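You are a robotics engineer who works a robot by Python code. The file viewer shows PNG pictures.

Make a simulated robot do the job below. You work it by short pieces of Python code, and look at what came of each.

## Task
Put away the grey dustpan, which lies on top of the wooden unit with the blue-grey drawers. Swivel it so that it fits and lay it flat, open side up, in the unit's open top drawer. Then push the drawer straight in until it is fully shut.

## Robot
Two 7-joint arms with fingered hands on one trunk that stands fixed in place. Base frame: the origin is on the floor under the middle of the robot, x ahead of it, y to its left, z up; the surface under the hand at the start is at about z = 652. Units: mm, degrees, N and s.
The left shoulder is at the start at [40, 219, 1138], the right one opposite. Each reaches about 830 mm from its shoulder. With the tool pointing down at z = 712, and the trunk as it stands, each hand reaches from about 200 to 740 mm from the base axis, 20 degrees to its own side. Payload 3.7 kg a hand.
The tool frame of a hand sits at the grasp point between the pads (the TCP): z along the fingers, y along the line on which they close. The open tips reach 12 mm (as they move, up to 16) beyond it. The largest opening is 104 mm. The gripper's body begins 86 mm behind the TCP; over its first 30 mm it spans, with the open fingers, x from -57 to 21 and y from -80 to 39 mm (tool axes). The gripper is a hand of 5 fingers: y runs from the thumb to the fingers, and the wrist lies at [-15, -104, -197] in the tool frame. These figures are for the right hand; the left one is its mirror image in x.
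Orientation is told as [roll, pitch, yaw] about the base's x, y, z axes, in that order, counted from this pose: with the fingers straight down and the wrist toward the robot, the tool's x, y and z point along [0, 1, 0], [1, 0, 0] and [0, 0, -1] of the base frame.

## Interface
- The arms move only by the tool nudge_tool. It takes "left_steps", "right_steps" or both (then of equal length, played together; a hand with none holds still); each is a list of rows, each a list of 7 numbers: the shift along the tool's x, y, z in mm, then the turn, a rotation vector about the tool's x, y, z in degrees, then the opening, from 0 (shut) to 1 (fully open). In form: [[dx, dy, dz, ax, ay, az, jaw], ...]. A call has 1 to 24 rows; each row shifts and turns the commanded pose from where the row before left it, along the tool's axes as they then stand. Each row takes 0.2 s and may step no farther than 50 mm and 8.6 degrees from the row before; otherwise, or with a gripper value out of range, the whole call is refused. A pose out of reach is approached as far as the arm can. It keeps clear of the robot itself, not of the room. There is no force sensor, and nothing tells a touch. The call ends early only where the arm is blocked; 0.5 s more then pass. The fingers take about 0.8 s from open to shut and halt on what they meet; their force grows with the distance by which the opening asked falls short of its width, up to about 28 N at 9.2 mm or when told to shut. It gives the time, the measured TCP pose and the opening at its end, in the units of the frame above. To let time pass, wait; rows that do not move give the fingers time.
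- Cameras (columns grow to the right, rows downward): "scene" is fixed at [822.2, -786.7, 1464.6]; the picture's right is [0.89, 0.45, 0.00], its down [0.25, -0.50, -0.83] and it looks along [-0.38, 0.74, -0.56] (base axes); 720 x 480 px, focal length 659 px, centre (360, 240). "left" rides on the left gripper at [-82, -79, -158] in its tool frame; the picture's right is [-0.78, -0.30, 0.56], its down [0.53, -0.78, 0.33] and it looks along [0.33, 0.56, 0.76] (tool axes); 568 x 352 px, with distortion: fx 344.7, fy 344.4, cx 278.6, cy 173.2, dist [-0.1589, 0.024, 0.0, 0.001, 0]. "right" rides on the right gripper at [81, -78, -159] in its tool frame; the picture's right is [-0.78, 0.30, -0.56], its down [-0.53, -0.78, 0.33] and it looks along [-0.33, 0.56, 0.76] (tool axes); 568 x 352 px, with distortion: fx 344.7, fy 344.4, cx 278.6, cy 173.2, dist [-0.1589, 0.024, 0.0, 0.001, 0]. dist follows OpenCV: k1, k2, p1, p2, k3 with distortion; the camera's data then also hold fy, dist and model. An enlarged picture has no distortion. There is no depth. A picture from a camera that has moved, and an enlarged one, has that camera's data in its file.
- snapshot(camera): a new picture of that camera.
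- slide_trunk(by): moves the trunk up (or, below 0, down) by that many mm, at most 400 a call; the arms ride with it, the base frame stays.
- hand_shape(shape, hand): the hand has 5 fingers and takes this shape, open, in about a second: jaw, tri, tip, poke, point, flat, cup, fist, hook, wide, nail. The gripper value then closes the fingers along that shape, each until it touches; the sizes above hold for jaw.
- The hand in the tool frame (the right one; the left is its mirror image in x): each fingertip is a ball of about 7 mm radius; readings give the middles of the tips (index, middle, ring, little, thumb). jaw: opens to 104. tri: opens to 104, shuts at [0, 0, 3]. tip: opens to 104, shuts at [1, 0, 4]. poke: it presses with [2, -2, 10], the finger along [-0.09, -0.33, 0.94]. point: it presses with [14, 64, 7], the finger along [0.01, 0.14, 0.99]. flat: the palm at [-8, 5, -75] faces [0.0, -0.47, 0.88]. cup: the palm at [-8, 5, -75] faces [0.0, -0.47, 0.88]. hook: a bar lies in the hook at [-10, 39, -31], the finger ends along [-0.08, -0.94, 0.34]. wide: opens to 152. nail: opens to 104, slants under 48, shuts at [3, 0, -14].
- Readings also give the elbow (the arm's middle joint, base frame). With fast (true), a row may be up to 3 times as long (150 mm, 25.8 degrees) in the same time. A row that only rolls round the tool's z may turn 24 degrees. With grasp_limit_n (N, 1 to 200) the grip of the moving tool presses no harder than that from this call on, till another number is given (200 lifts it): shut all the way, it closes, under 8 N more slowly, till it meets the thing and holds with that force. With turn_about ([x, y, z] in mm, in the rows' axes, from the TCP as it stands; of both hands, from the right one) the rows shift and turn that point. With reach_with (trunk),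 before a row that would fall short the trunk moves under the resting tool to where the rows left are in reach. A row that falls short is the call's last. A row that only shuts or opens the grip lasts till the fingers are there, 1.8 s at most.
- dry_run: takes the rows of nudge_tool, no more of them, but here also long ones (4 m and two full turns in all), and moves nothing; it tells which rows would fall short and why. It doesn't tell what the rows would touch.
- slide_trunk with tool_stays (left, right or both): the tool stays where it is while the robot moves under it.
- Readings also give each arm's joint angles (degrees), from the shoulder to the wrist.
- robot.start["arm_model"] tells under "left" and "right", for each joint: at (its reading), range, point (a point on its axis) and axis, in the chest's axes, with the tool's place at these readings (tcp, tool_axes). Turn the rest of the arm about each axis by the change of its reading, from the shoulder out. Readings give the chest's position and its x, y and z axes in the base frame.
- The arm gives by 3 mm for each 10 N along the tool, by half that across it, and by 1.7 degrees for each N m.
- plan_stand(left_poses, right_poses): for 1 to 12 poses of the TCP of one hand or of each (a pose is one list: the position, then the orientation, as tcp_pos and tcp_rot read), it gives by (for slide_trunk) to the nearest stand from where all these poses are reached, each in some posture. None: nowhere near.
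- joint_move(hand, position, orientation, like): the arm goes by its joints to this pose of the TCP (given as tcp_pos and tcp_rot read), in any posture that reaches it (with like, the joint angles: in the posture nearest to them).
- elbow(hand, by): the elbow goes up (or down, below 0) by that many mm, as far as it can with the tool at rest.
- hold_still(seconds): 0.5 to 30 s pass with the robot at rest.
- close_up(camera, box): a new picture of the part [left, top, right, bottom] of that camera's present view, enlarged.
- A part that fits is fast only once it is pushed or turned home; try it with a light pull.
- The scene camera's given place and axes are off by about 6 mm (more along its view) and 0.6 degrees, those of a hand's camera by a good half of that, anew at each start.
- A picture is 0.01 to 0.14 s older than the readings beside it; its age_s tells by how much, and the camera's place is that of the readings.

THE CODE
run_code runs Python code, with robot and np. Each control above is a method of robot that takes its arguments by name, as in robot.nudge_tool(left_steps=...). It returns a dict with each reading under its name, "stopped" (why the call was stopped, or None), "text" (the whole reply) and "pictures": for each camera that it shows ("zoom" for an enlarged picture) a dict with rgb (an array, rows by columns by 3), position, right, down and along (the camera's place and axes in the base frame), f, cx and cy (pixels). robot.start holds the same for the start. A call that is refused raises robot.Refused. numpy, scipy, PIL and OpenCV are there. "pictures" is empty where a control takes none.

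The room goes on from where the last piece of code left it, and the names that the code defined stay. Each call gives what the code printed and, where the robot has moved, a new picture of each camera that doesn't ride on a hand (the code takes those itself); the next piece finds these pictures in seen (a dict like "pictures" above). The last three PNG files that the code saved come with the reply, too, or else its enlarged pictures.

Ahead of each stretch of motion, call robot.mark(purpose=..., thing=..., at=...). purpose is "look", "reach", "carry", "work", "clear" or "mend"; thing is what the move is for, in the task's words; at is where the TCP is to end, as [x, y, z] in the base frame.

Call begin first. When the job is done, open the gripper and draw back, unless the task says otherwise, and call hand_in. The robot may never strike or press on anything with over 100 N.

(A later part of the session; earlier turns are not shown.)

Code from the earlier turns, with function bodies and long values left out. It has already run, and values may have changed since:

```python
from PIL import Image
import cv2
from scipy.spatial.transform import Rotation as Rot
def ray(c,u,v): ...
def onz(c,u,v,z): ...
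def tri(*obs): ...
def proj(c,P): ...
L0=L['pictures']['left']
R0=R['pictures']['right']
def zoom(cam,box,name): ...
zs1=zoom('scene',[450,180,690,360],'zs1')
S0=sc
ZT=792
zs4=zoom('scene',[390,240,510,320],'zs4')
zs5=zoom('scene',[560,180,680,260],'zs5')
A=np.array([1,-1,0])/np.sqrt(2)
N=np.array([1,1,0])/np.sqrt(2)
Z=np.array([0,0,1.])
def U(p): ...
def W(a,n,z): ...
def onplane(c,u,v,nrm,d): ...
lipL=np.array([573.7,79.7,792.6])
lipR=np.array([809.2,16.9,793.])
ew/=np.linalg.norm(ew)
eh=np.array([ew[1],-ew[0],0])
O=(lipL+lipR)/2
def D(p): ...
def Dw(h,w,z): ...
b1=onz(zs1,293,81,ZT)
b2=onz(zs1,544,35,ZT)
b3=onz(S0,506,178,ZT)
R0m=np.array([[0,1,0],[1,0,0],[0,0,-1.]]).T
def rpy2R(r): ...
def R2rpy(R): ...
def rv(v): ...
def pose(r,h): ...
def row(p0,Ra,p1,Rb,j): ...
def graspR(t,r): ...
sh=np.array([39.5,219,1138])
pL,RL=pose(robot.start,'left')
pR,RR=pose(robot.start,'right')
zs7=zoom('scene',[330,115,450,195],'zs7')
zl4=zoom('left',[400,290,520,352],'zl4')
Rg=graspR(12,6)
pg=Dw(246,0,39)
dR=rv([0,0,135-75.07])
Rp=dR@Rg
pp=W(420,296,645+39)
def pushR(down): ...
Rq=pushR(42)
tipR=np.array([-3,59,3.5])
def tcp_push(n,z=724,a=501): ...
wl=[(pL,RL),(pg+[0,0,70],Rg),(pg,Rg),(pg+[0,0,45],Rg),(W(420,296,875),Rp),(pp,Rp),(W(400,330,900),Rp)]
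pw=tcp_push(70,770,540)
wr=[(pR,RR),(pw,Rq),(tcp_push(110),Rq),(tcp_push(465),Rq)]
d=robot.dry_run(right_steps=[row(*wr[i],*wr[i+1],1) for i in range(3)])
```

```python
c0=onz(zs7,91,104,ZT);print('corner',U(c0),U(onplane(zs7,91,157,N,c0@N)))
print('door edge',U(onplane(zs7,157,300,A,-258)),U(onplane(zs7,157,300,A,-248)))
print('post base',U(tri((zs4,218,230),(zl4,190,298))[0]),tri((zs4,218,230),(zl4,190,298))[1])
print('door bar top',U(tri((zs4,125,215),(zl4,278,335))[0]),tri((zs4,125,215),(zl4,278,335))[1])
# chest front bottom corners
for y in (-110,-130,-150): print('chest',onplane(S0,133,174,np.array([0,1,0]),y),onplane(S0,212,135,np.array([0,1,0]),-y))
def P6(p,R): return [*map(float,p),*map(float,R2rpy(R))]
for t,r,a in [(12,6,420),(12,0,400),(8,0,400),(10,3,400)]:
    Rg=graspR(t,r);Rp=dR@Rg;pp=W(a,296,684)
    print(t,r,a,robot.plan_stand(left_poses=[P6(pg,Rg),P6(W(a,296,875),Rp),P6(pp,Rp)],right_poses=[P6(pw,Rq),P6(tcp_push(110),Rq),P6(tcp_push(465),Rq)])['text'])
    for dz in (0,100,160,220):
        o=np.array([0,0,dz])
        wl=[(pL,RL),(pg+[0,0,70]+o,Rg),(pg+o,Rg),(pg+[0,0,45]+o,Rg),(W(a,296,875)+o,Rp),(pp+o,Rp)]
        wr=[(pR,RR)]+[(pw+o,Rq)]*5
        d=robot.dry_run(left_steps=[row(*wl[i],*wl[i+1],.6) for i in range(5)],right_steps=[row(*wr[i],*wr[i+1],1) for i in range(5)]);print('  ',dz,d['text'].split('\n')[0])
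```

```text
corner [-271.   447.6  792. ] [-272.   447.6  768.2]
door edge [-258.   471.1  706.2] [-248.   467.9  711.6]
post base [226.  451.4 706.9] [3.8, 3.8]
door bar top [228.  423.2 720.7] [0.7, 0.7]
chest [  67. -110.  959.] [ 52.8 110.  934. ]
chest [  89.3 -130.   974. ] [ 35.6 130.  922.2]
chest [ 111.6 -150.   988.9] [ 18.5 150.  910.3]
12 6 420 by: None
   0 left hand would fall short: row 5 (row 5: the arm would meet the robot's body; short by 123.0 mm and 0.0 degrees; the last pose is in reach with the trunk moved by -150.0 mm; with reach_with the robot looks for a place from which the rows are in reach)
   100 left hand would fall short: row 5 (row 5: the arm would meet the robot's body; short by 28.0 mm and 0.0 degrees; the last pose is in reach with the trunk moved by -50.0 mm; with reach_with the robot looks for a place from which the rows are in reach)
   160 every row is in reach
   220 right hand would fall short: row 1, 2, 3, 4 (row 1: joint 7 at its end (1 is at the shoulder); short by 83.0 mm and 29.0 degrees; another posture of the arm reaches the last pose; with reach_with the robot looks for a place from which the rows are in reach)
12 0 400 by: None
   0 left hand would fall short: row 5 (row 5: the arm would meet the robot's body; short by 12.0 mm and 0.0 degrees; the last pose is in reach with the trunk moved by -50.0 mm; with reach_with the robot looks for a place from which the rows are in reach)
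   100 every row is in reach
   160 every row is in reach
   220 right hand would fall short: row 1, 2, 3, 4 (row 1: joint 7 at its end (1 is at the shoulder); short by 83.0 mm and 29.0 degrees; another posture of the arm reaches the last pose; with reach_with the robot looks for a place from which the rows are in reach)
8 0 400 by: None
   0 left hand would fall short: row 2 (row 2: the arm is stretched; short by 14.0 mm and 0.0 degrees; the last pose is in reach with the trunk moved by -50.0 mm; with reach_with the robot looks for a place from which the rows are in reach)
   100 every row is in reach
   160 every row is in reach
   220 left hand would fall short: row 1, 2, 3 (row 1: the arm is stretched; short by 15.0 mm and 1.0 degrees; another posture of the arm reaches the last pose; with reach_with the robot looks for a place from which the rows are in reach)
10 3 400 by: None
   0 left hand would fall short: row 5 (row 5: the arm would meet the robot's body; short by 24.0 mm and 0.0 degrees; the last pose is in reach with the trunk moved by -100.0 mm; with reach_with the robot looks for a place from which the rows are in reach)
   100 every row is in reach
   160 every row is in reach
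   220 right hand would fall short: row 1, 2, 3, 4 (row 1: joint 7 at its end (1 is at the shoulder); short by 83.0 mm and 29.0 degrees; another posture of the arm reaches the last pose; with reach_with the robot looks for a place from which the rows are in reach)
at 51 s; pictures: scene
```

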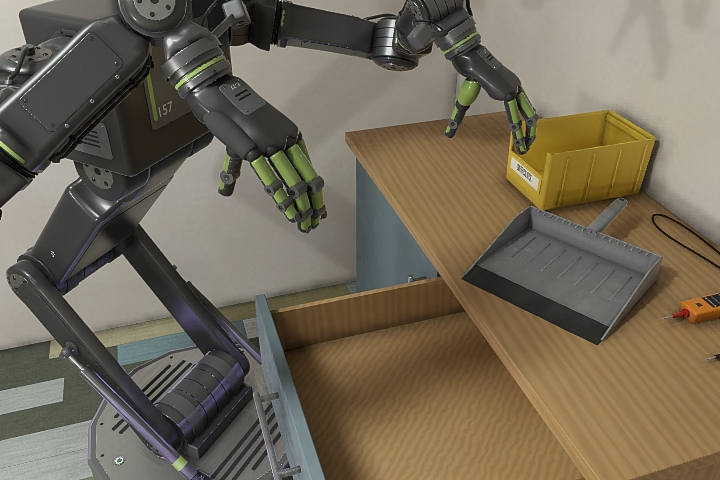

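```python
from scipy.spatial.transform import Slerp
from scipy.interpolate import PchipInterpolator
def ease(n,ramp=0.3):
    t=(np.arange(n*50)+.5)/(n*50); v=np.minimum(1,np.minimum(t,1-t)/ramp); v=v*v*(3-2*v)*.85+.15
    s=np.concatenate([[0],np.cumsum(v)]);s/=s[-1];return s[50::50]
def path(way,n,ramp=.3):
    """way: list of (p,R,jaw); returns n poses on a smooth path"""
    P=np.array([w[0] for w in way],float);Rs=[w[1] for w in way];J=np.array([w[2] for w in way],float)
    rvs=np.array([Rot.from_matrix(R@Rs[0].T).as_rotvec() for R in Rs])
    d=[max(np.linalg.norm(P[i+1]-P[i]),5*np.degrees(np.linalg.norm(rvs[i+1]-rvs[i])),1e-3) for i in range(len(P)-1)]
    s=np.concatenate([[0],np.cumsum(d)]);s/=s[-1]
    f=PchipInterpolator(s,np.hstack([P,rvs,J[:,None]]))
    out=[]
    for u in ease(n,ramp):
        q=f(min(u,1));out.append((q[:3],Rot.from_rotvec(q[3:6]).as_matrix()@Rs[0],float(np.clip(q[6],0,1))))
    return out
def rows(start,ps):
    p,R=start[:2];o=[]
    for q,Q,j in ps:
        o.append(row(p,R,q,Q,j));p,R=q,Q
    return o
def lim(rs): 
    a=np.array(rs);return round(np.linalg.norm(a[:,:3],axis=1).max(),1),round(np.linalg.norm(a[:,3:6],axis=1).max(),1)
Rg=graspR(10,3);Rp=dR@Rg
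for dz in (120,140):
  for down in (42,48):
    Rq=pushR(down);pw=tcp_push(60,770,530)
    o=np.array([0,0,dz])
    wl=[(pL,RL),(pg+[0,0,60]+o,Rg),(pg+o,Rg),(pg+[0,0,45]+o,Rg),(W(410,296,875)+o,Rp),(W(410,296,680)+o,Rp)]
    wr=[(pR,RR)]+[(pw+o,Rq)]*5
    d=robot.dry_run(left_steps=[row(*wl[i],*wl[i+1],.6) for i in range(5)],right_steps=[row(*wr[i],*wr[i+1],1) for i in range(5)]);print(dz,down,d['text'].split('\n')[0])
    wr=[(pR,RR),(pw+o,Rq),(tcp_push(110)+o,Rq),(tcp_push(470)+o,Rq)]
    d=robot.dry_run(right_steps=[row(*wr[i],*wr[i+1],1) for i in range(3)]);print('   push',d['text'].split('\n')[0])
```

```text
120 42 every row is in reach
   push every row is in reach
120 48 every row is in reach
   push every row is in reach
140 42 every row is in reach
   push every row is in reach
140 48 every row is in reach
   push every row is in reach
at 58 s; pictures: scene
```

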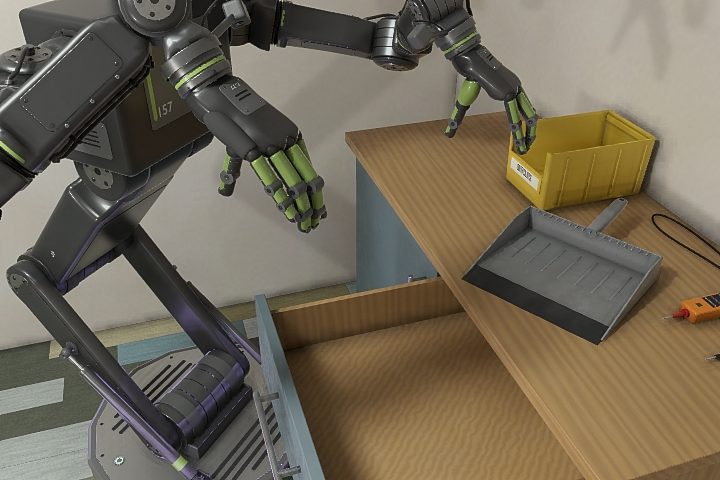

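```python
Rq=pushR(42);pw=tcp_push(60,770,530)
pre=pg+[0,0,55]
robot.mark(purpose='reach',thing='grey dustpan',at=[float(x) for x in pg])
r=robot.slide_trunk(by=-130);print(r['text'])
cL=(*pose(r,'left'),1.);cR=(*pose(r,'right'),1.)
psL=path([cL,((cL[0]+pre)/2+[0,0,12],Rot.from_rotvec(Rot.from_matrix(Rg@cL[1].T).as_rotvec()/2).as_matrix()@cL[1],.8),(pre,Rg,.6)],12)
psR=path([cR,(pw,Rq,1.)],12)
a,b=rows(cL,psL),rows(cR,psR);print(lim(a),lim(b))
d=robot.dry_run(left_steps=a,right_steps=b);print(d['text'])
if d['text'].startswith('every row'):
    r=robot.nudge_tool(left_steps=a,right_steps=b);print(r['text'])
    cL=psL[-1];cR=psR[-1];print(cL[0],R2rpy(cL[1]),cR[0],R2rpy(cR[1]))
    L1=robot.snapshot(camera='left')['pictures']['left'];R1=robot.snapshot(camera='right')['pictures']['right']
    Image.fromarray(L1['rgb']).resize((1136,704),Image.LANCZOS).save('l1.png');Image.fromarray(R1['rgb']).resize((1136,704),Image.LANCZOS).save('r1.png')
```

```text
t: 60.8
left_tcp_pos: [571.5, 145.5, 897.9]
left_tcp_rot: [0.0, 0.1, 0.0]
left_opening: 103.7
left_shape: jaw
left_fingertips: [[-5.7, 57.5, 2.1], [11.3, 58.9, 4.5], [28.5, 59.9, -0.1], [43.3, 57.8, -19.1], [-0.4, -58.9, 2.4]]
left_joint angles: [75.8, 30.4, -52.5, 95.8, 48.0, -97.8, 47.7]
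left_elbow: [314.1, 366.0, 947.7]
right_tcp_pos: [451.8, -270.5, 970.3]
right_tcp_rot: [0.1, 0.1, 0.0]
right_opening: 103.6
right_shape: jaw
right_fingertips: [[6.2, 58.1, 2.9], [-11.1, 59.0, 3.7], [-28.7, 59.7, -0.5], [-43.3, 56.6, -19.0], [-0.9, -59.2, 1.9]]
right_joint angles: [84.1, 60.0, -48.3, 117.1, -106.6, 101.4, -132.1]
right_elbow: [209.0, -483.2, 1001.6]
trunk travel left (down, up): [-245.0, 226.0]
chest position: [1.1, -0.7, 1006.9]
chest axes: [[1.0, 0.0, -0.0016], [0.0, 1.0, 0.0007], [0.0016, -0.0007, 1.0]]
(np.float64(25.9), np.float64(2.0)) (np.float64(29.8), np.float64(7.3))
every row is in reach
left fingertips at the last pose, as now bent (base frame): [[808.0, 265.0, 893.0], [814.0, 282.0, 893.0], [818.0, 298.0, 898.0], [816.0, 313.0, 917.0], [698.0, 301.0, 873.0]]
right fingertips at the last pose, as now bent (base frame): [[410.0, -327.0, 770.0], [423.0, -338.0, 770.0], [433.0, -352.0, 773.0], [432.0, -373.0, 784.0], [358.0, -387.0, 684.0]]
t: 65.9
left_tcp_pos: [755.7, 285.4, 885.4]
left_tcp_rot: [3.2, -9.8, -15.1]
left_opening: 62.4
left_shape: jaw
left_fingertips: [[-5.0, 37.9, 4.2], [10.7, 37.6, 4.2], [26.5, 39.6, 1.1], [42.5, 40.5, -12.2], [0.6, -39.1, 3.1]]
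left_joint angles: [84.1, 22.3, -46.1, 33.8, 58.0, -60.3, -13.4]
left_elbow: [336.0, 327.6, 988.9]
right_tcp_pos: [383.9, -361.4, 728.2]
right_tcp_rot: [-0.3, -48.1, 45.0]
right_opening: 103.5
right_shape: jaw
right_fingertips: [[6.2, 58.1, 2.9], [-11.1, 59.0, 3.7], [-28.7, 59.7, -0.5], [-43.3, 56.6, -19.0], [-0.9, -59.2, 1.9]]
right_joint angles: [-3.7, 93.5, -46.8, 99.1, -140.0, -54.0, -153.6]
right_elbow: [50.8, -535.4, 1013.1]
left joints allow a turn about the tool's z of: [10.0, -70.0]
right joints allow a turn about the tool's z of: [160.0, -20.0]
trunk travel left (down, up): [-245.0, 226.0]
chest position: [0.8, -1.1, 1007.2]
chest axes: [[1.0, 0.0, -0.0013], [0.0, 1.0, 0.0011], [0.0013, -0.0011, 1.0]]
[754.8 286.  886. ] [  3.  -10.  -14.9] [ 385.3 -360.   728.5] [  0. -48.  45.]
at 67 s; pictures: scene, l1.png, r1.png
```

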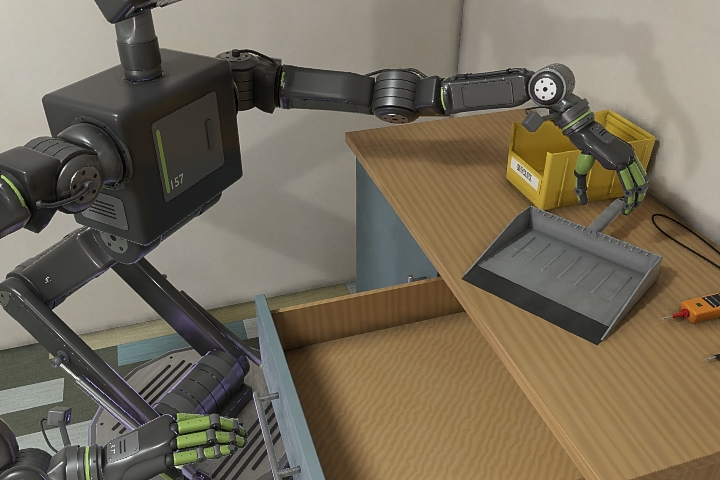

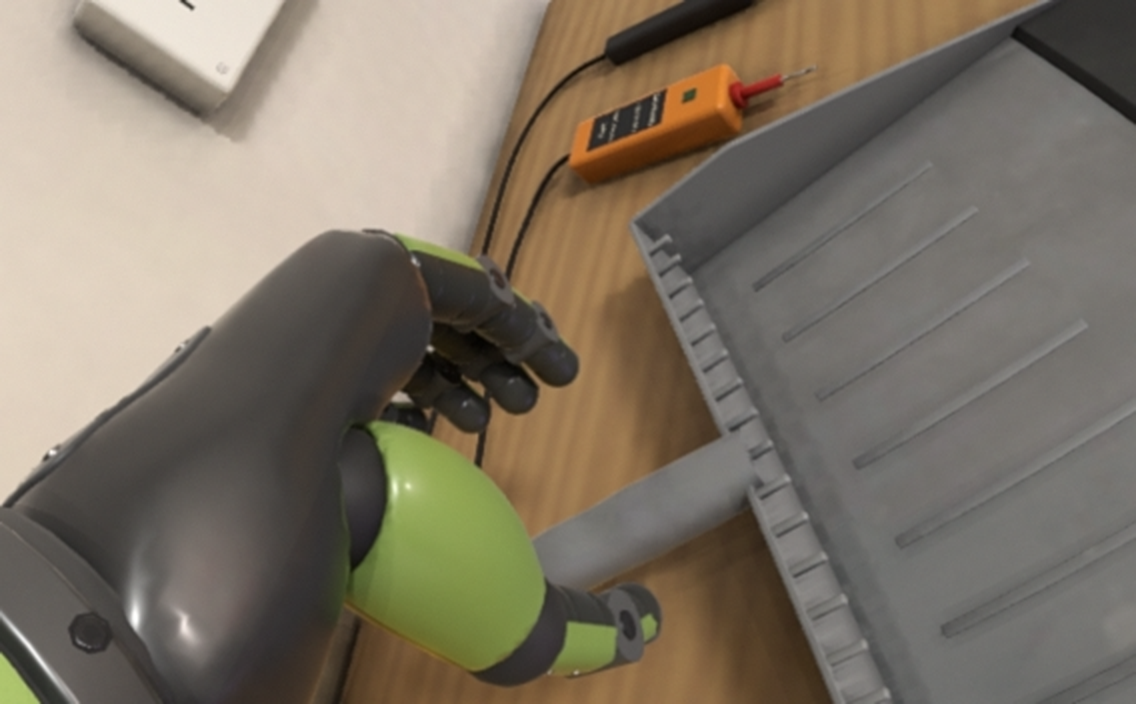

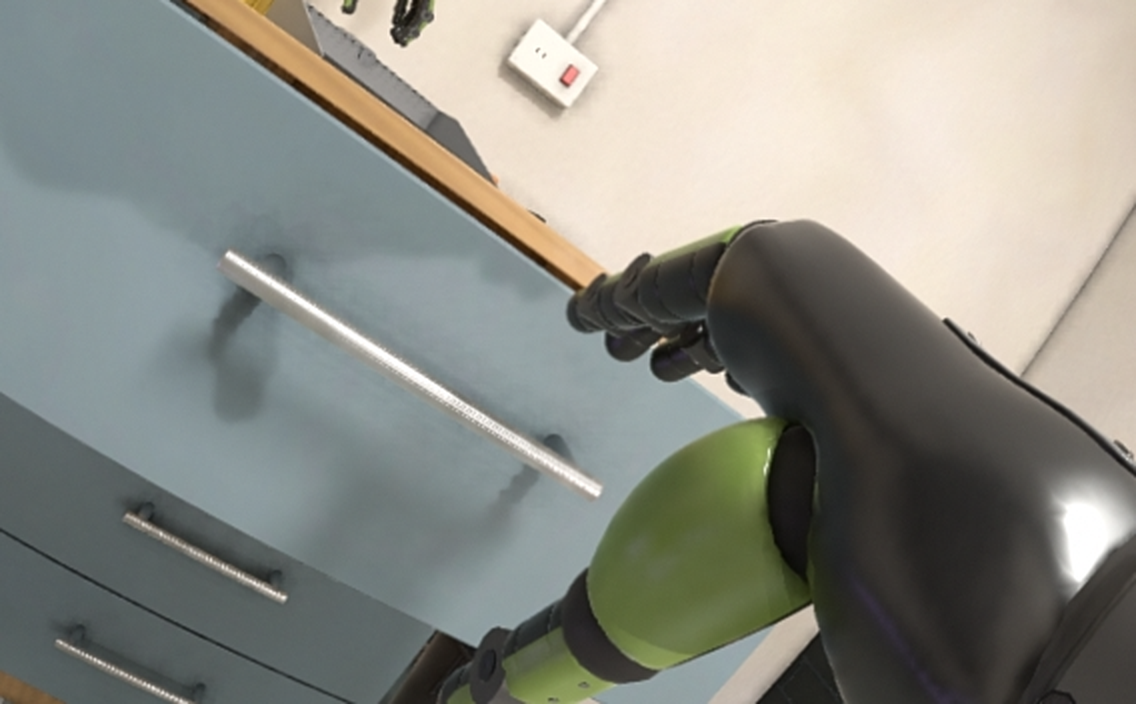

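```python
print('backR top',D(tri((zs1,606,205),(L1,317,110.5))[0]),tri((zs1,606,205),(L1,317,110.5))[1],D(tri((L0,249,114.5),(L1,317,110.5))[0]))
for nm,o in [('rib4 back',[(zs1,390,204),(L0,287,190),(L1,428,232)]),('rib4 front',[(zs1,330,261),(L0,341,172),(L1,543,162)])]:
    p,e=tri(*o);print(nm,D(p),e)
def overlay(c,pts,name,s=2,lines=()):
    im=np.array(Image.fromarray(c['rgb']).resize((c['rgb'].shape[1]*s,c['rgb'].shape[0]*s),Image.LANCZOS))
    for q in proj(c,pts)*s: cv2.circle(im,(int(round(q[0])),int(round(q[1]))),3,(255,0,0),-1)
    for a,b in lines:
        q=(proj(c,np.linspace(a,b,20))*s).round().astype(np.int32);cv2.polylines(im,[q],False,(0,255,255),1)
    Image.fromarray(im).save(name+'.png')
pts=[Dw(h,0,40+(h-217)*.06) for h in (217,230,246,270,300,340)]
overlay(L1,pts,'o1',2,[(Dw(217,-122,46),Dw(217,122,46))])
for u,v in [(730,434),(640,480),(540,535),(748,505),(670,552),(600,588)]:
    print(D(onz(L1,u/2,v/2,ZT+42)))
zs8=zoom('scene',[510,100,690,240],'zs8')
```

```text
backR top [ 211.9 -123.    49.6] [0.4, 0.4] [ 209.7 -112.9   58.7]
rib4 back [189.1  -1.    5.2] [0.7, 1.1, 0.6]
rib4 front [104.4  -0.5   5.8] [1.3, 1.7, 1.6]
[214.3 -15.   42. ]
[250.7 -18.1  42. ]
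[297.7 -19.9  42. ]
[218.   10.1  42. ]
[248.2  11.3  42. ]
[277.4  10.8  42. ]
zs8 (480, 720, 3) {'position': array([ 822.2, -786.7, 1464.6]), 'right': array([0.9, 0.5, 0. ]), 'down': array([ 0.3, -0.5, -0.8]), 'along': array([-0.4,  0.7, -0.6]), 'f': 2260.8, 'cx': -462.9, 'cy': 480.0, 'age_s': 0.018}
at 72 s; pictures: o1.png, zs8.png
```

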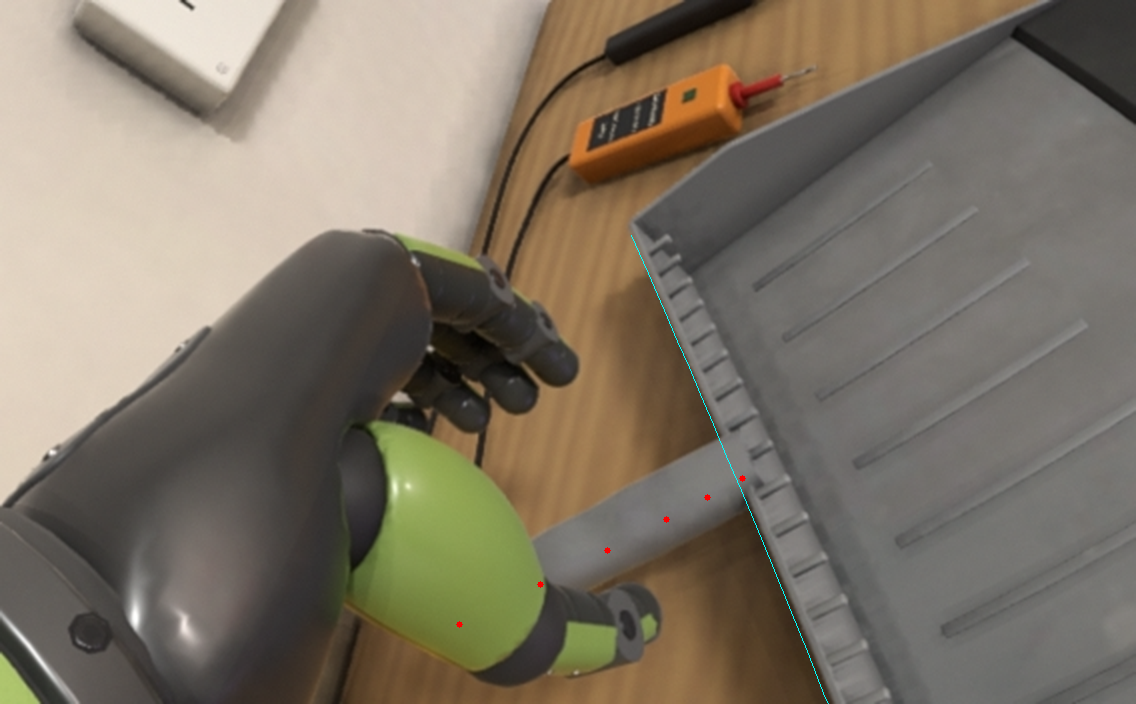

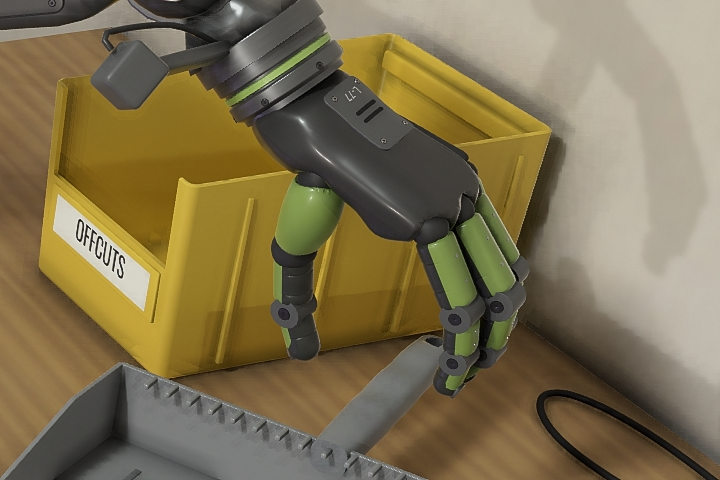

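```python
p,Rm=pose(r,'left');ft=np.array(r['left_fingertips'])@Rm.T+p
print(proj(zs8,ft), proj(L1,ft)*2)
pg=Dw(244,-1,42)
robot.mark(purpose='reach',thing='grey dustpan',at=[float(x) for x in pg])
ps=path([cL,(pg,Rg,.5)],5)
r=robot.nudge_tool(left_steps=rows(cL,ps));cL=ps[-1];print(r['text'])
L2=robot.snapshot(camera='left')['pictures']['left']
overlay(L2,[Dw(h,-1,43+(h-217)*.06) for h in (217,230,246,270,300)],'o2')
zs9=zoom('scene',[510,120,690,260],'zs9')
```

```text
[[450.6 370.8]
 [463.3 357. ]
 [480.8 338.7]
 [496.8 301.9]
 [307.5 335.1]] [[550.7 356.6]
 [512.9 383.3]
 [469.1 400.4]
 [405.5 411.7]
 [618.1 601.7]]
t: 73.3
left_tcp_pos: [756.0, 283.7, 834.3]
left_tcp_rot: [3.1, -9.8, -15.0]
left_opening: 51.7
left_shape: jaw
left_fingertips: [[-6.0, 33.2, 3.7], [10.8, 33.1, 4.2], [26.4, 33.3, 0.1], [43.7, 34.9, -12.0], [-0.4, -33.7, 3.5]]
left_joint angles: [78.2, 23.0, -45.6, 36.3, 57.1, -56.1, -12.7]
left_elbow: [333.9, 329.9, 963.2]
right_tcp_pos: [384.0, -361.4, 727.9]
right_tcp_rot: [-0.3, -48.1, 45.0]
right_opening: 103.5
right_shape: jaw
right_fingertips: [[6.2, 58.1, 2.9], [-11.1, 59.0, 3.7], [-28.7, 59.7, -0.5], [-43.3, 56.6, -19.0], [-0.9, -59.2, 1.9]]
right_joint angles: [-3.7, 93.4, -46.8, 99.0, -140.0, -54.0, -153.6]
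right_elbow: [50.8, -535.4, 1013.1]
left joints allow a turn about the tool's z of: [10.0, -70.0]
trunk travel left (down, up): [-245.0, 226.0]
chest position: [1.0, -1.1, 1007.2]
chest axes: [[1.0, 0.0, -0.0015], [0.0, 1.0, 0.0011], [0.0015, -0.0011, 1.0]]
zs9 (480, 720, 3) {'position': array([ 822.2, -786.7, 1464.6]), 'right': array([0.9, 0.5, 0. ]), 'down': array([ 0.3, -0.5, -0.8]), 'along': array([-0.4,  0.7, -0.6]), 'f': 2260.8, 'cx': -462.9, 'cy': 411.4, 'age_s': 0.023}
at 75 s; pictures: scene, o2.png, zs9.png
```

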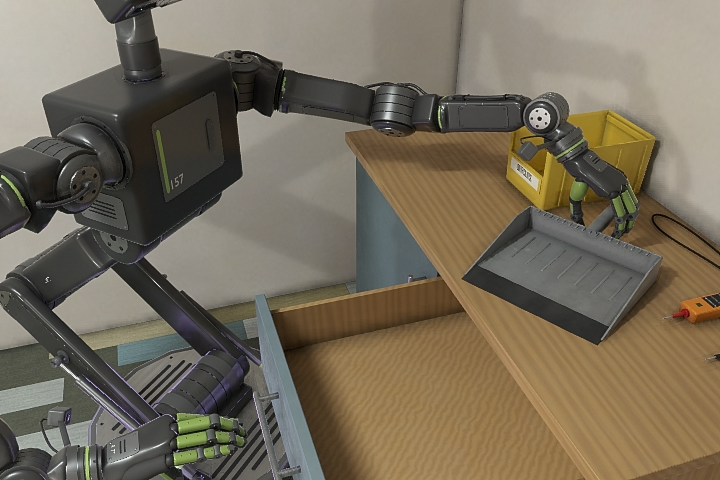

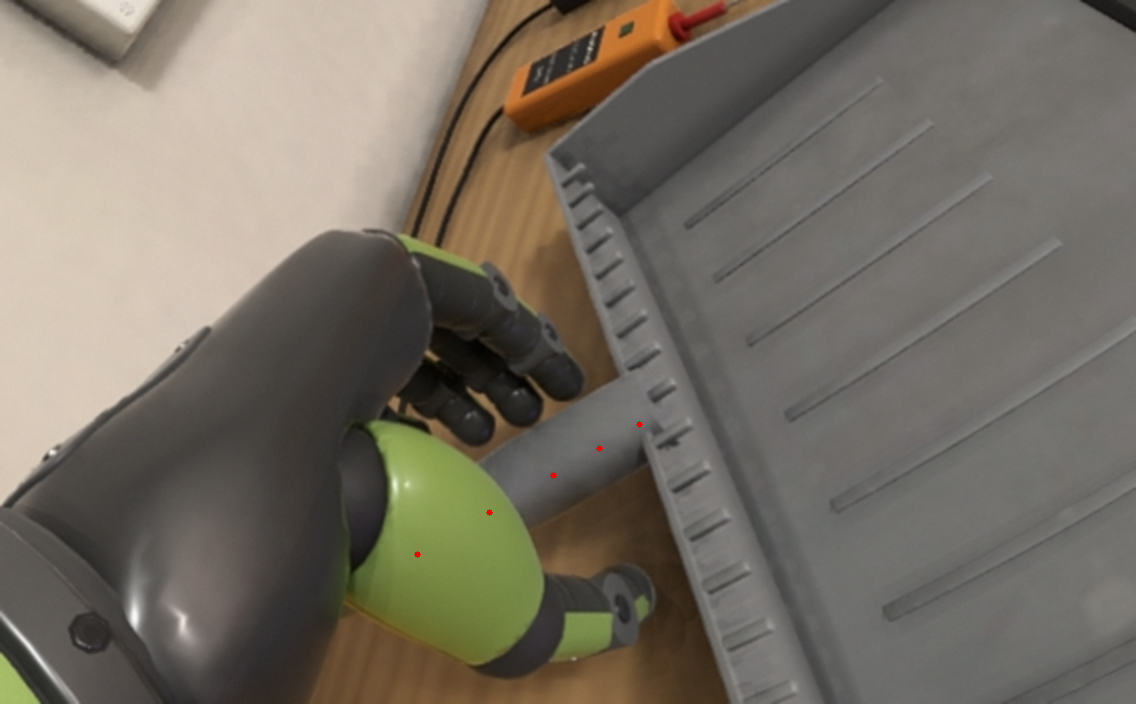

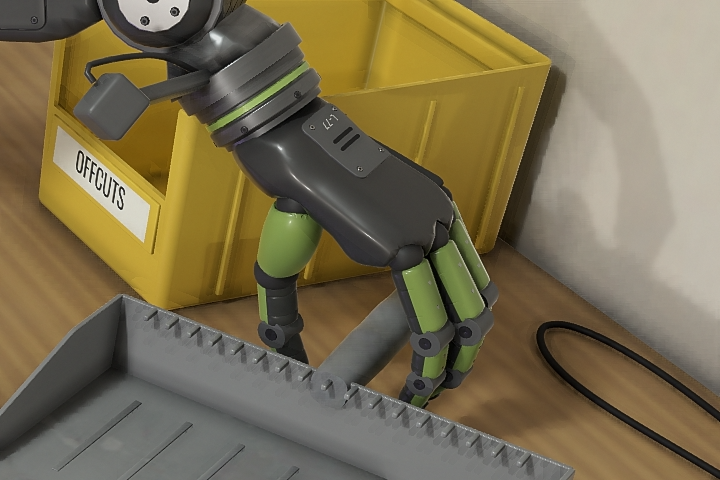

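```python
p,Rm=pose(r,'left');ft=np.array(r['left_fingertips'])@Rm.T+p
print(proj(L2,ft)*2)
zl5=zoom('left',[210,160,370,330],'zl5')
overlay(zl5,ft,'o3',2)
zs10=zoom('scene',[560,175,680,255],'zs10')
overlay(zs10,ft,'o4',1)
pr,Rr=pose(r,'right');ftr=np.array(r['right_fingertips'])@Rr.T+pr
zs11=zoom('scene',[170,390,290,470],'zs11')
overlay(zs11,ftr,'o5',1)
```

```text
[[552.7 371.1]
 [512.6 399.5]
 [468.1 420.1]
 [402.8 433. ]
 [610.6 585.8]]
zl5 (351, 568, 3) {'position': array([632.1, 223.3, 973.2]), 'right': array([-0.4, -0.7, -0.6]), 'down': array([-0.5,  0.7, -0.4]), 'along': array([ 0.7,  0.2, -0.6]), 'f': 680.7, 'cx': 260.2, 'cy': 26.2, 'age_s': 0.043}
zs10 (480, 720, 3) {'position': array([ 822.2, -786.7, 1464.6]), 'right': array([0.9, 0.5, 0. ]), 'down': array([ 0.3, -0.5, -0.8]), 'along': array([-0.4,  0.7, -0.6]), 'f': 3956.4, 'cx': -1200.0, 'cy': 390.0, 'age_s': 0.038}
zs11 (480, 720, 3) {'position': array([ 822.2, -786.7, 1464.6]), 'right': array([0.9, 0.5, 0. ]), 'down': array([ 0.3, -0.5, -0.8]), 'along': array([-0.4,  0.7, -0.6]), 'f': 3956.4, 'cx': 1140.0, 'cy': -900.0, 'age_s': 0.038}
at 81 s; pictures: o4.png, zs11.png, o5.png
```

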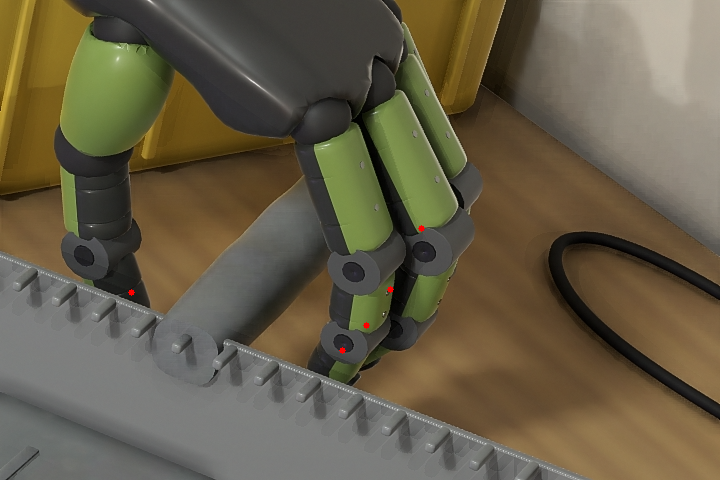

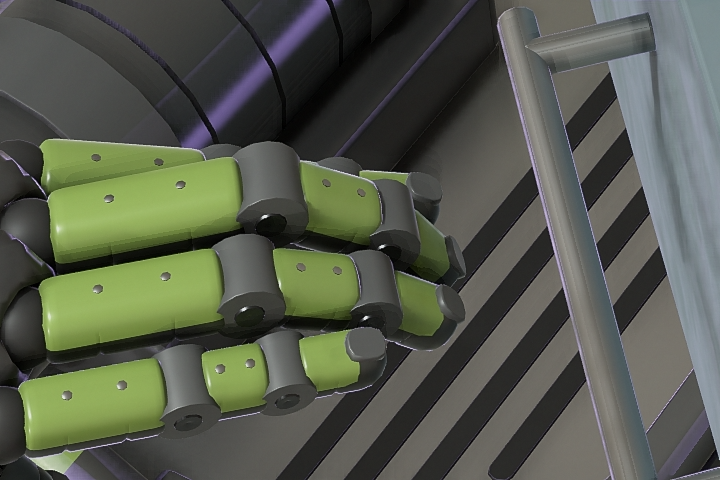

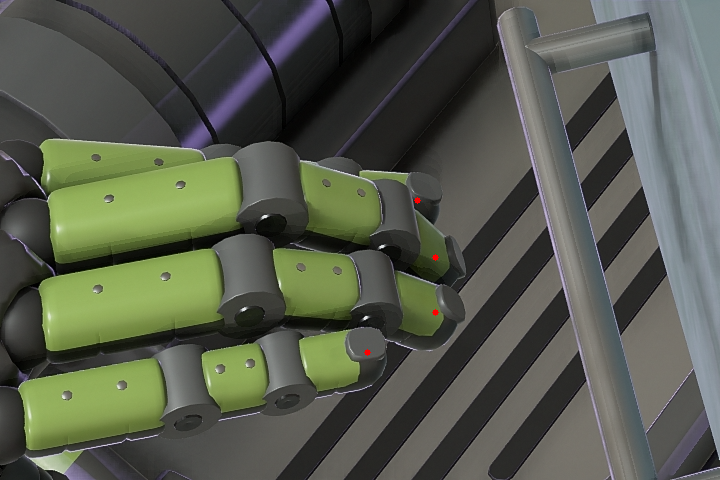

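```python
for ds,dl in [((0,0),(0,0)),((14,-18),(-1,-2.5)),((10,-16),(-.5,-1.5))]:
    q,e=tri((zs10,175+ds[0],347+ds[1]),(L2,674/2+dl[0],387/2+dl[1]),(L1,770/2+dl[0],448/2+dl[1]))
    q2,e2=tri((zs10,186+ds[0],351+ds[1]),(L2,655/2+dl[0],402/2+dl[1]))
    print(D(q),e,Rm.T@(q-p),'cap',D(q2),Rm.T@(q2-p))
overlay(zl5,ft,'o3',2)
```

```text
[202.4  -0.5  47.6] [0.3, 0.8, 0.7] [-41.3  -0.3  -7.7] cap [209.   -2.2  44.3] [-34.9   0.8  -3.8]
[202.2  -0.8  52.1] [2.9, 1.6, 1.5] [-41.3   0.8 -12. ] cap [209.4  -3.   48.9] [-34.3   2.4  -8.1]
[202.2  -0.2  51.5] [2.4, 1.3, 1.3] [-41.3   0.2 -11.5] cap [209.2  -2.3  48.3] [-34.5   1.6  -7.6]
at 81 s; pictures: o3.png
```

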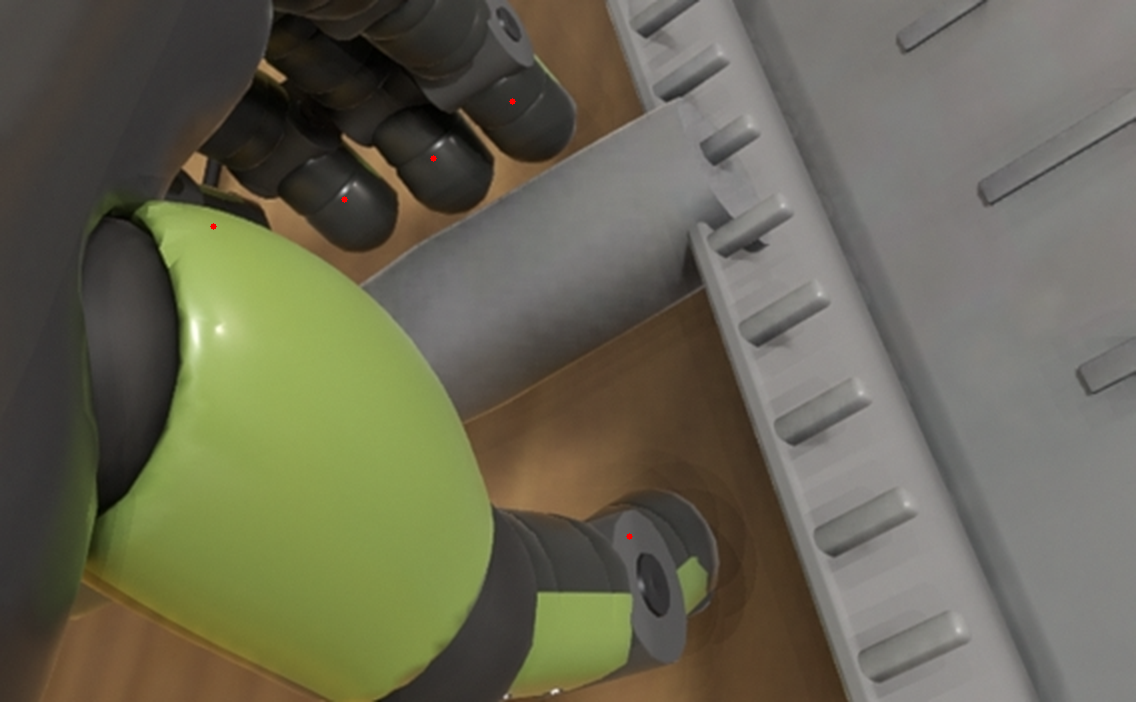

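```python
pg=Dw(238,-1.5,44.5)
robot.mark(purpose='reach',thing='grey dustpan',at=[float(x) for x in pg])
ps=[(pg,Rg,.42),(pg,Rg,0.)]
r=robot.nudge_tool(left_steps=rows(cL,ps));cL=ps[-1];print(r['text'])
L3=robot.snapshot(camera='left')['pictures']['left'];r3=r
Image.fromarray(L3['rgb']).resize((1136,704),Image.LANCZOS).save('l3.png')
zs12=zoom('scene',[450,180,690,360],'zs12')
```

```text
t: 83.8
left_tcp_pos: [753.0, 279.2, 836.4]
left_tcp_rot: [3.1, -9.9, -15.1]
left_opening: 12.5
left_shape: jaw
left_fingertips: [[-6.8, 13.4, 4.1], [12.3, 13.7, 2.5], [26.7, 13.8, 0.1], [44.3, 15.0, -11.8], [-1.8, -15.8, 3.5]]
left_joint angles: [77.7, 23.5, -45.8, 38.7, 56.4, -56.7, -10.9]
left_elbow: [333.2, 331.4, 956.2]
right_tcp_pos: [384.0, -361.3, 728.0]
right_tcp_rot: [-0.3, -48.1, 45.0]
right_opening: 103.5
right_shape: jaw
right_fingertips: [[6.2, 58.1, 2.9], [-11.1, 59.0, 3.7], [-28.7, 59.7, -0.5], [-43.3, 56.6, -19.0], [-0.9, -59.2, 1.9]]
right_joint angles: [-3.7, 93.4, -46.8, 99.0, -140.0, -54.0, -153.6]
right_elbow: [50.8, -535.4, 1013.1]
left joints allow a turn about the tool's z of: [10.0, -70.0]
trunk travel left (down, up): [-245.0, 226.0]
chest position: [1.0, -1.0, 1007.2]
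chest axes: [[1.0, 0.0, -0.0015], [0.0, 1.0, 0.001], [0.0015, -0.001, 1.0]]
zs12 (480, 720, 3) {'position': array([ 822.2, -786.7, 1464.6]), 'right': array([0.9, 0.5, 0. ]), 'down': array([ 0.3, -0.5, -0.8]), 'along': array([-0.4,  0.7, -0.6]), 'f': 1758.4, 'cx': -200.0, 'cy': 160.0, 'age_s': 0.037}
at 85 s; pictures: scene, l3.png, zs12.png
```

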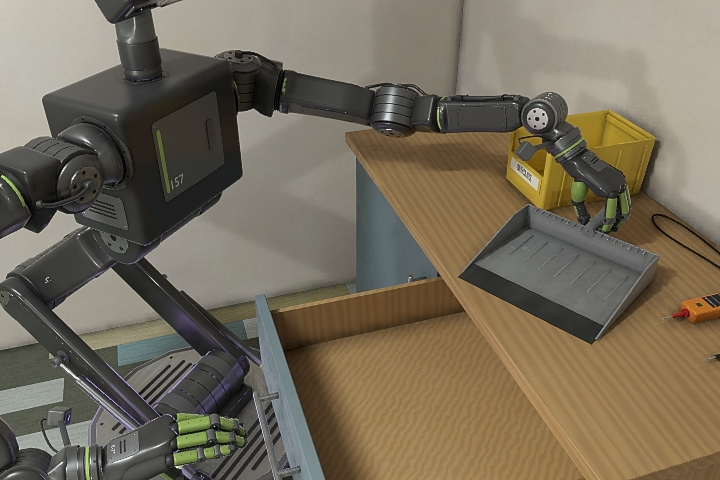

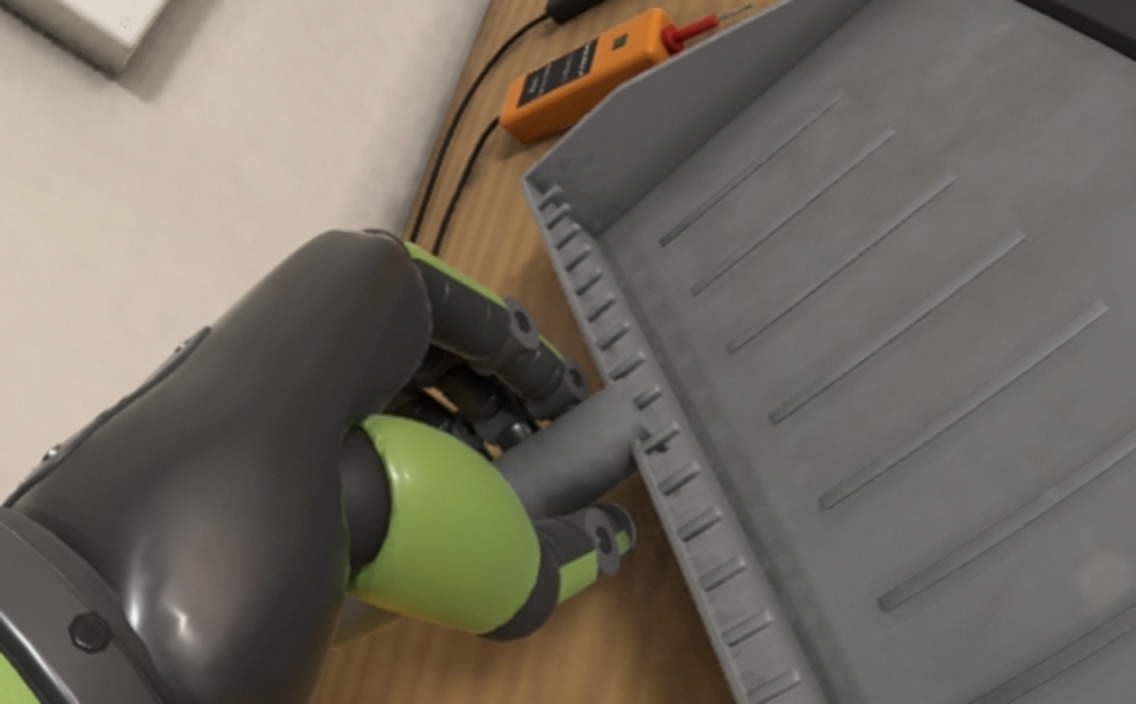

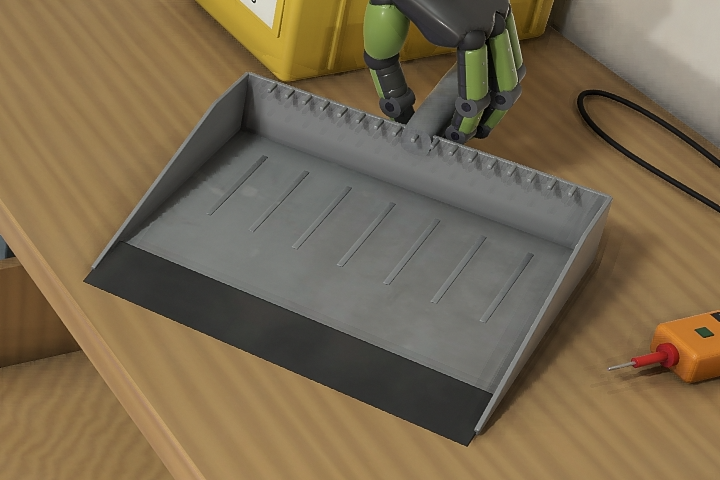

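```python
s=robot.snapshot(camera='left');print(s['text']);L4=s['pictures']['left']
Image.fromarray(L4['rgb']).resize((1136,704),Image.LANCZOS).save('l4.png')
zs13=zoom('scene',[450,180,690,360],'zs13')
zs14=zoom('scene',[560,175,680,255],'zs14')
```

```text
taken
zs13 (480, 720, 3) {'position': array([ 822.2, -786.7, 1464.6]), 'right': array([0.9, 0.5, 0. ]), 'down': array([ 0.3, -0.5, -0.8]), 'along': array([-0.4,  0.7, -0.6]), 'f': 1758.4, 'cx': -200.0, 'cy': 160.0, 'age_s': 0.041}
zs14 (480, 720, 3) {'position': array([ 822.2, -786.7, 1464.6]), 'right': array([0.9, 0.5, 0. ]), 'down': array([ 0.3, -0.5, -0.8]), 'along': array([-0.4,  0.7, -0.6]), 'f': 3956.4, 'cx': -1200.0, 'cy': 390.0, 'age_s': 0.05}
at 91 s; pictures: l4.png, zs13.png, zs14.png
```

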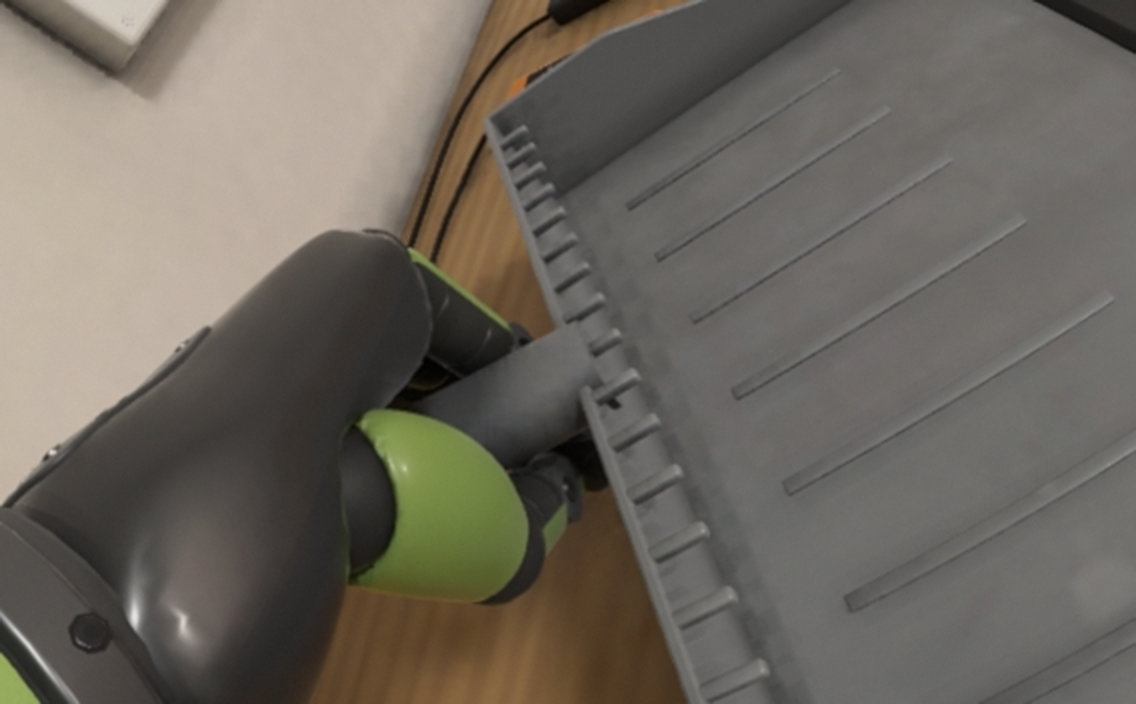

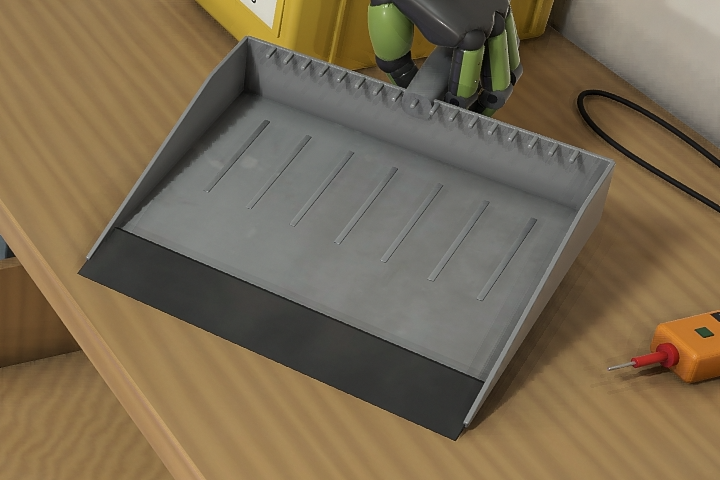

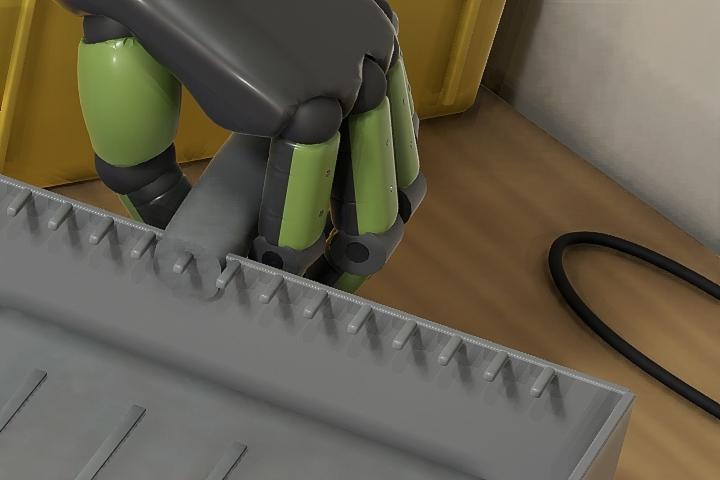

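```python
r=robot.hold_still(seconds=.5);print(r['text'])
L5=robot.snapshot(camera='left')['pictures']['left']
print(np.abs(L5['rgb'].astype(int)-L4['rgb']).mean())
zr3=zoom('right',[120,0,260,90],'zr3')
zl6=zoom('left',[170,130,370,330],'zl6')
zs15=zoom('scene',[450,160,690,360],'zs15')
```

```text
t: 96.1
left_tcp_pos: [753.0, 279.0, 836.7]
left_tcp_rot: [2.9, -10.2, -14.8]
left_opening: 0.0
left_shape: jaw
left_fingertips: [[-6.3, -0.1, 1.9], [12.5, 5.4, 2.5], [27.6, 8.6, -2.3], [43.3, 15.6, -13.3], [1.8, 3.5, -1.9]]
left_joint angles: [77.6, 23.6, -45.7, 38.9, 56.4, -56.7, -10.6]
left_elbow: [333.9, 331.7, 959.5]
right_tcp_pos: [383.5, -360.1, 728.8]
right_tcp_rot: [-0.3, -48.1, 45.0]
right_opening: 103.5
right_shape: jaw
right_fingertips: [[6.2, 58.1, 2.9], [-11.1, 59.0, 3.7], [-28.7, 59.7, -0.5], [-43.3, 56.6, -19.0], [-0.9, -59.2, 1.9]]
right_joint angles: [-3.7, 93.5, -46.8, 99.3, -139.8, -53.8, -153.8]
right_elbow: [52.5, -537.7, 1010.9]
trunk travel left (down, up): [-245.0, 226.0]
chest position: [1.1, -1.0, 1007.2]
chest axes: [[1.0, 0.0, -0.0016], [0.0, 1.0, 0.001], [0.0016, -0.001, 1.0]]
8.928148674242424
zr3 (351, 568, 3) {'position': array([ 205.8, -422.8,  775.6]), 'right': array([ 0.4, -0.7,  0.6]), 'down': array([ 0.2, -0.6, -0.8]), 'along': array([ 0.9,  0.4, -0.1]), 'f': 1157.5, 'cx': 605.7, 'cy': 633.5, 'age_s': 0.036}
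zl6 (351, 568, 3) {'position': array([630.2, 219.2, 974.9]), 'right': array([-0.4, -0.7, -0.6]), 'down': array([-0.5,  0.7, -0.4]), 'along': array([ 0.7,  0.2, -0.6]), 'f': 577.1, 'cx': 299.8, 'cy': 73.7, 'age_s': 0.031}
zs15 (480, 720, 3) {'position': array([ 822.2, -786.7, 1464.6]), 'right': array([0.9, 0.5, 0. ]), 'down': array([ 0.3, -0.5, -0.8]), 'along': array([-0.4,  0.7, -0.6]), 'f': 1582.5, 'cx': -144.0, 'cy': 192.0, 'age_s': 0.029}
at 99 s; pictures: scene, zr3.png, zl6.png, zs15.png
```

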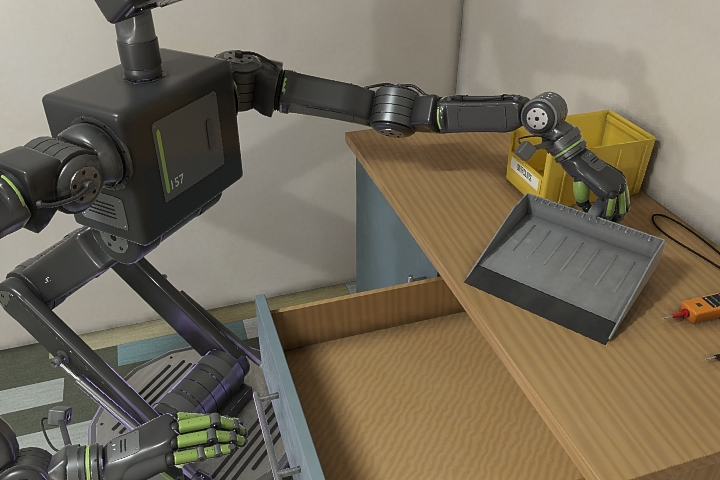

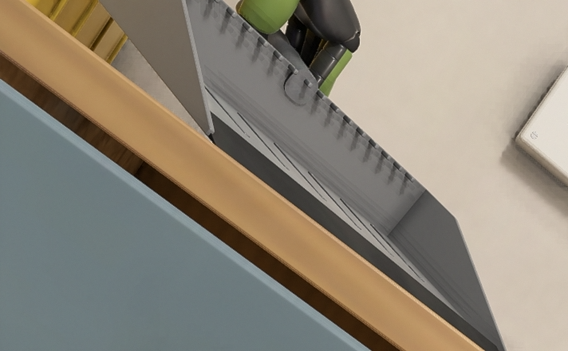

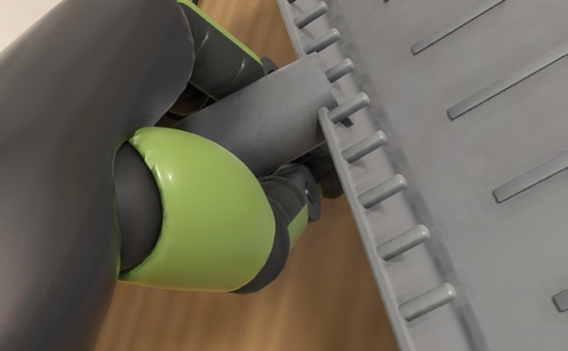

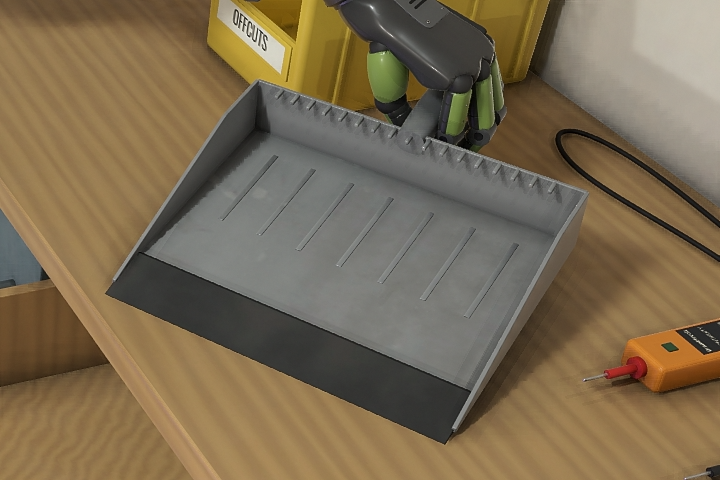

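```python
from scipy.optimize import least_squares
zb=[(524,260),(477,241),(434,222),(390,204),(348,187),(307,170),(268,154)]
zf=[(466,322),(418,301),(373,280),(329,261),(285,241),(243,223),(203,205)]
lb=[(687,226),(717,279),(750,343),(789,416),(836,507),(887,613)];lf=[(881,80),(931,123),(989,176),(1059,243)]
for a_,b_ in list(zip(zb,lb))+list(zip(zf,lf))+[((606,205),(548,155))]:
    q,e=tri((zs1,*a_),(L2,b_[0]/2,b_[1]/2));print(D(q),e)
Image.fromarray(L5['rgb']).resize((1136,704),Image.LANCZOS).save('l5.png')
```

```text
[187.7 -92.4   6.1] [1.1, 1.1]
[187.5 -61.7   5.7] [0.9, 0.9]
[188.3 -31.8   5.4] [0.3, 0.3]
[187.8  -1.6   5.6] [0.4, 0.4]
[187.9  28.7   4.9] [0.1, 0.1]
[188.1  58.9   4.9] [0.2, 0.2]
[103.  -92.2   6.9] [0.7, 0.7]
[102.8 -61.8   6.8] [0.6, 0.6]
[103.  -31.7   7.1] [0.2, 0.2]
[102.9  -1.5   6.4] [0.3, 0.3]
[ 212.2 -123.1   50.1] [1.0, 1.0]
at 99 s; pictures: l5.png
```

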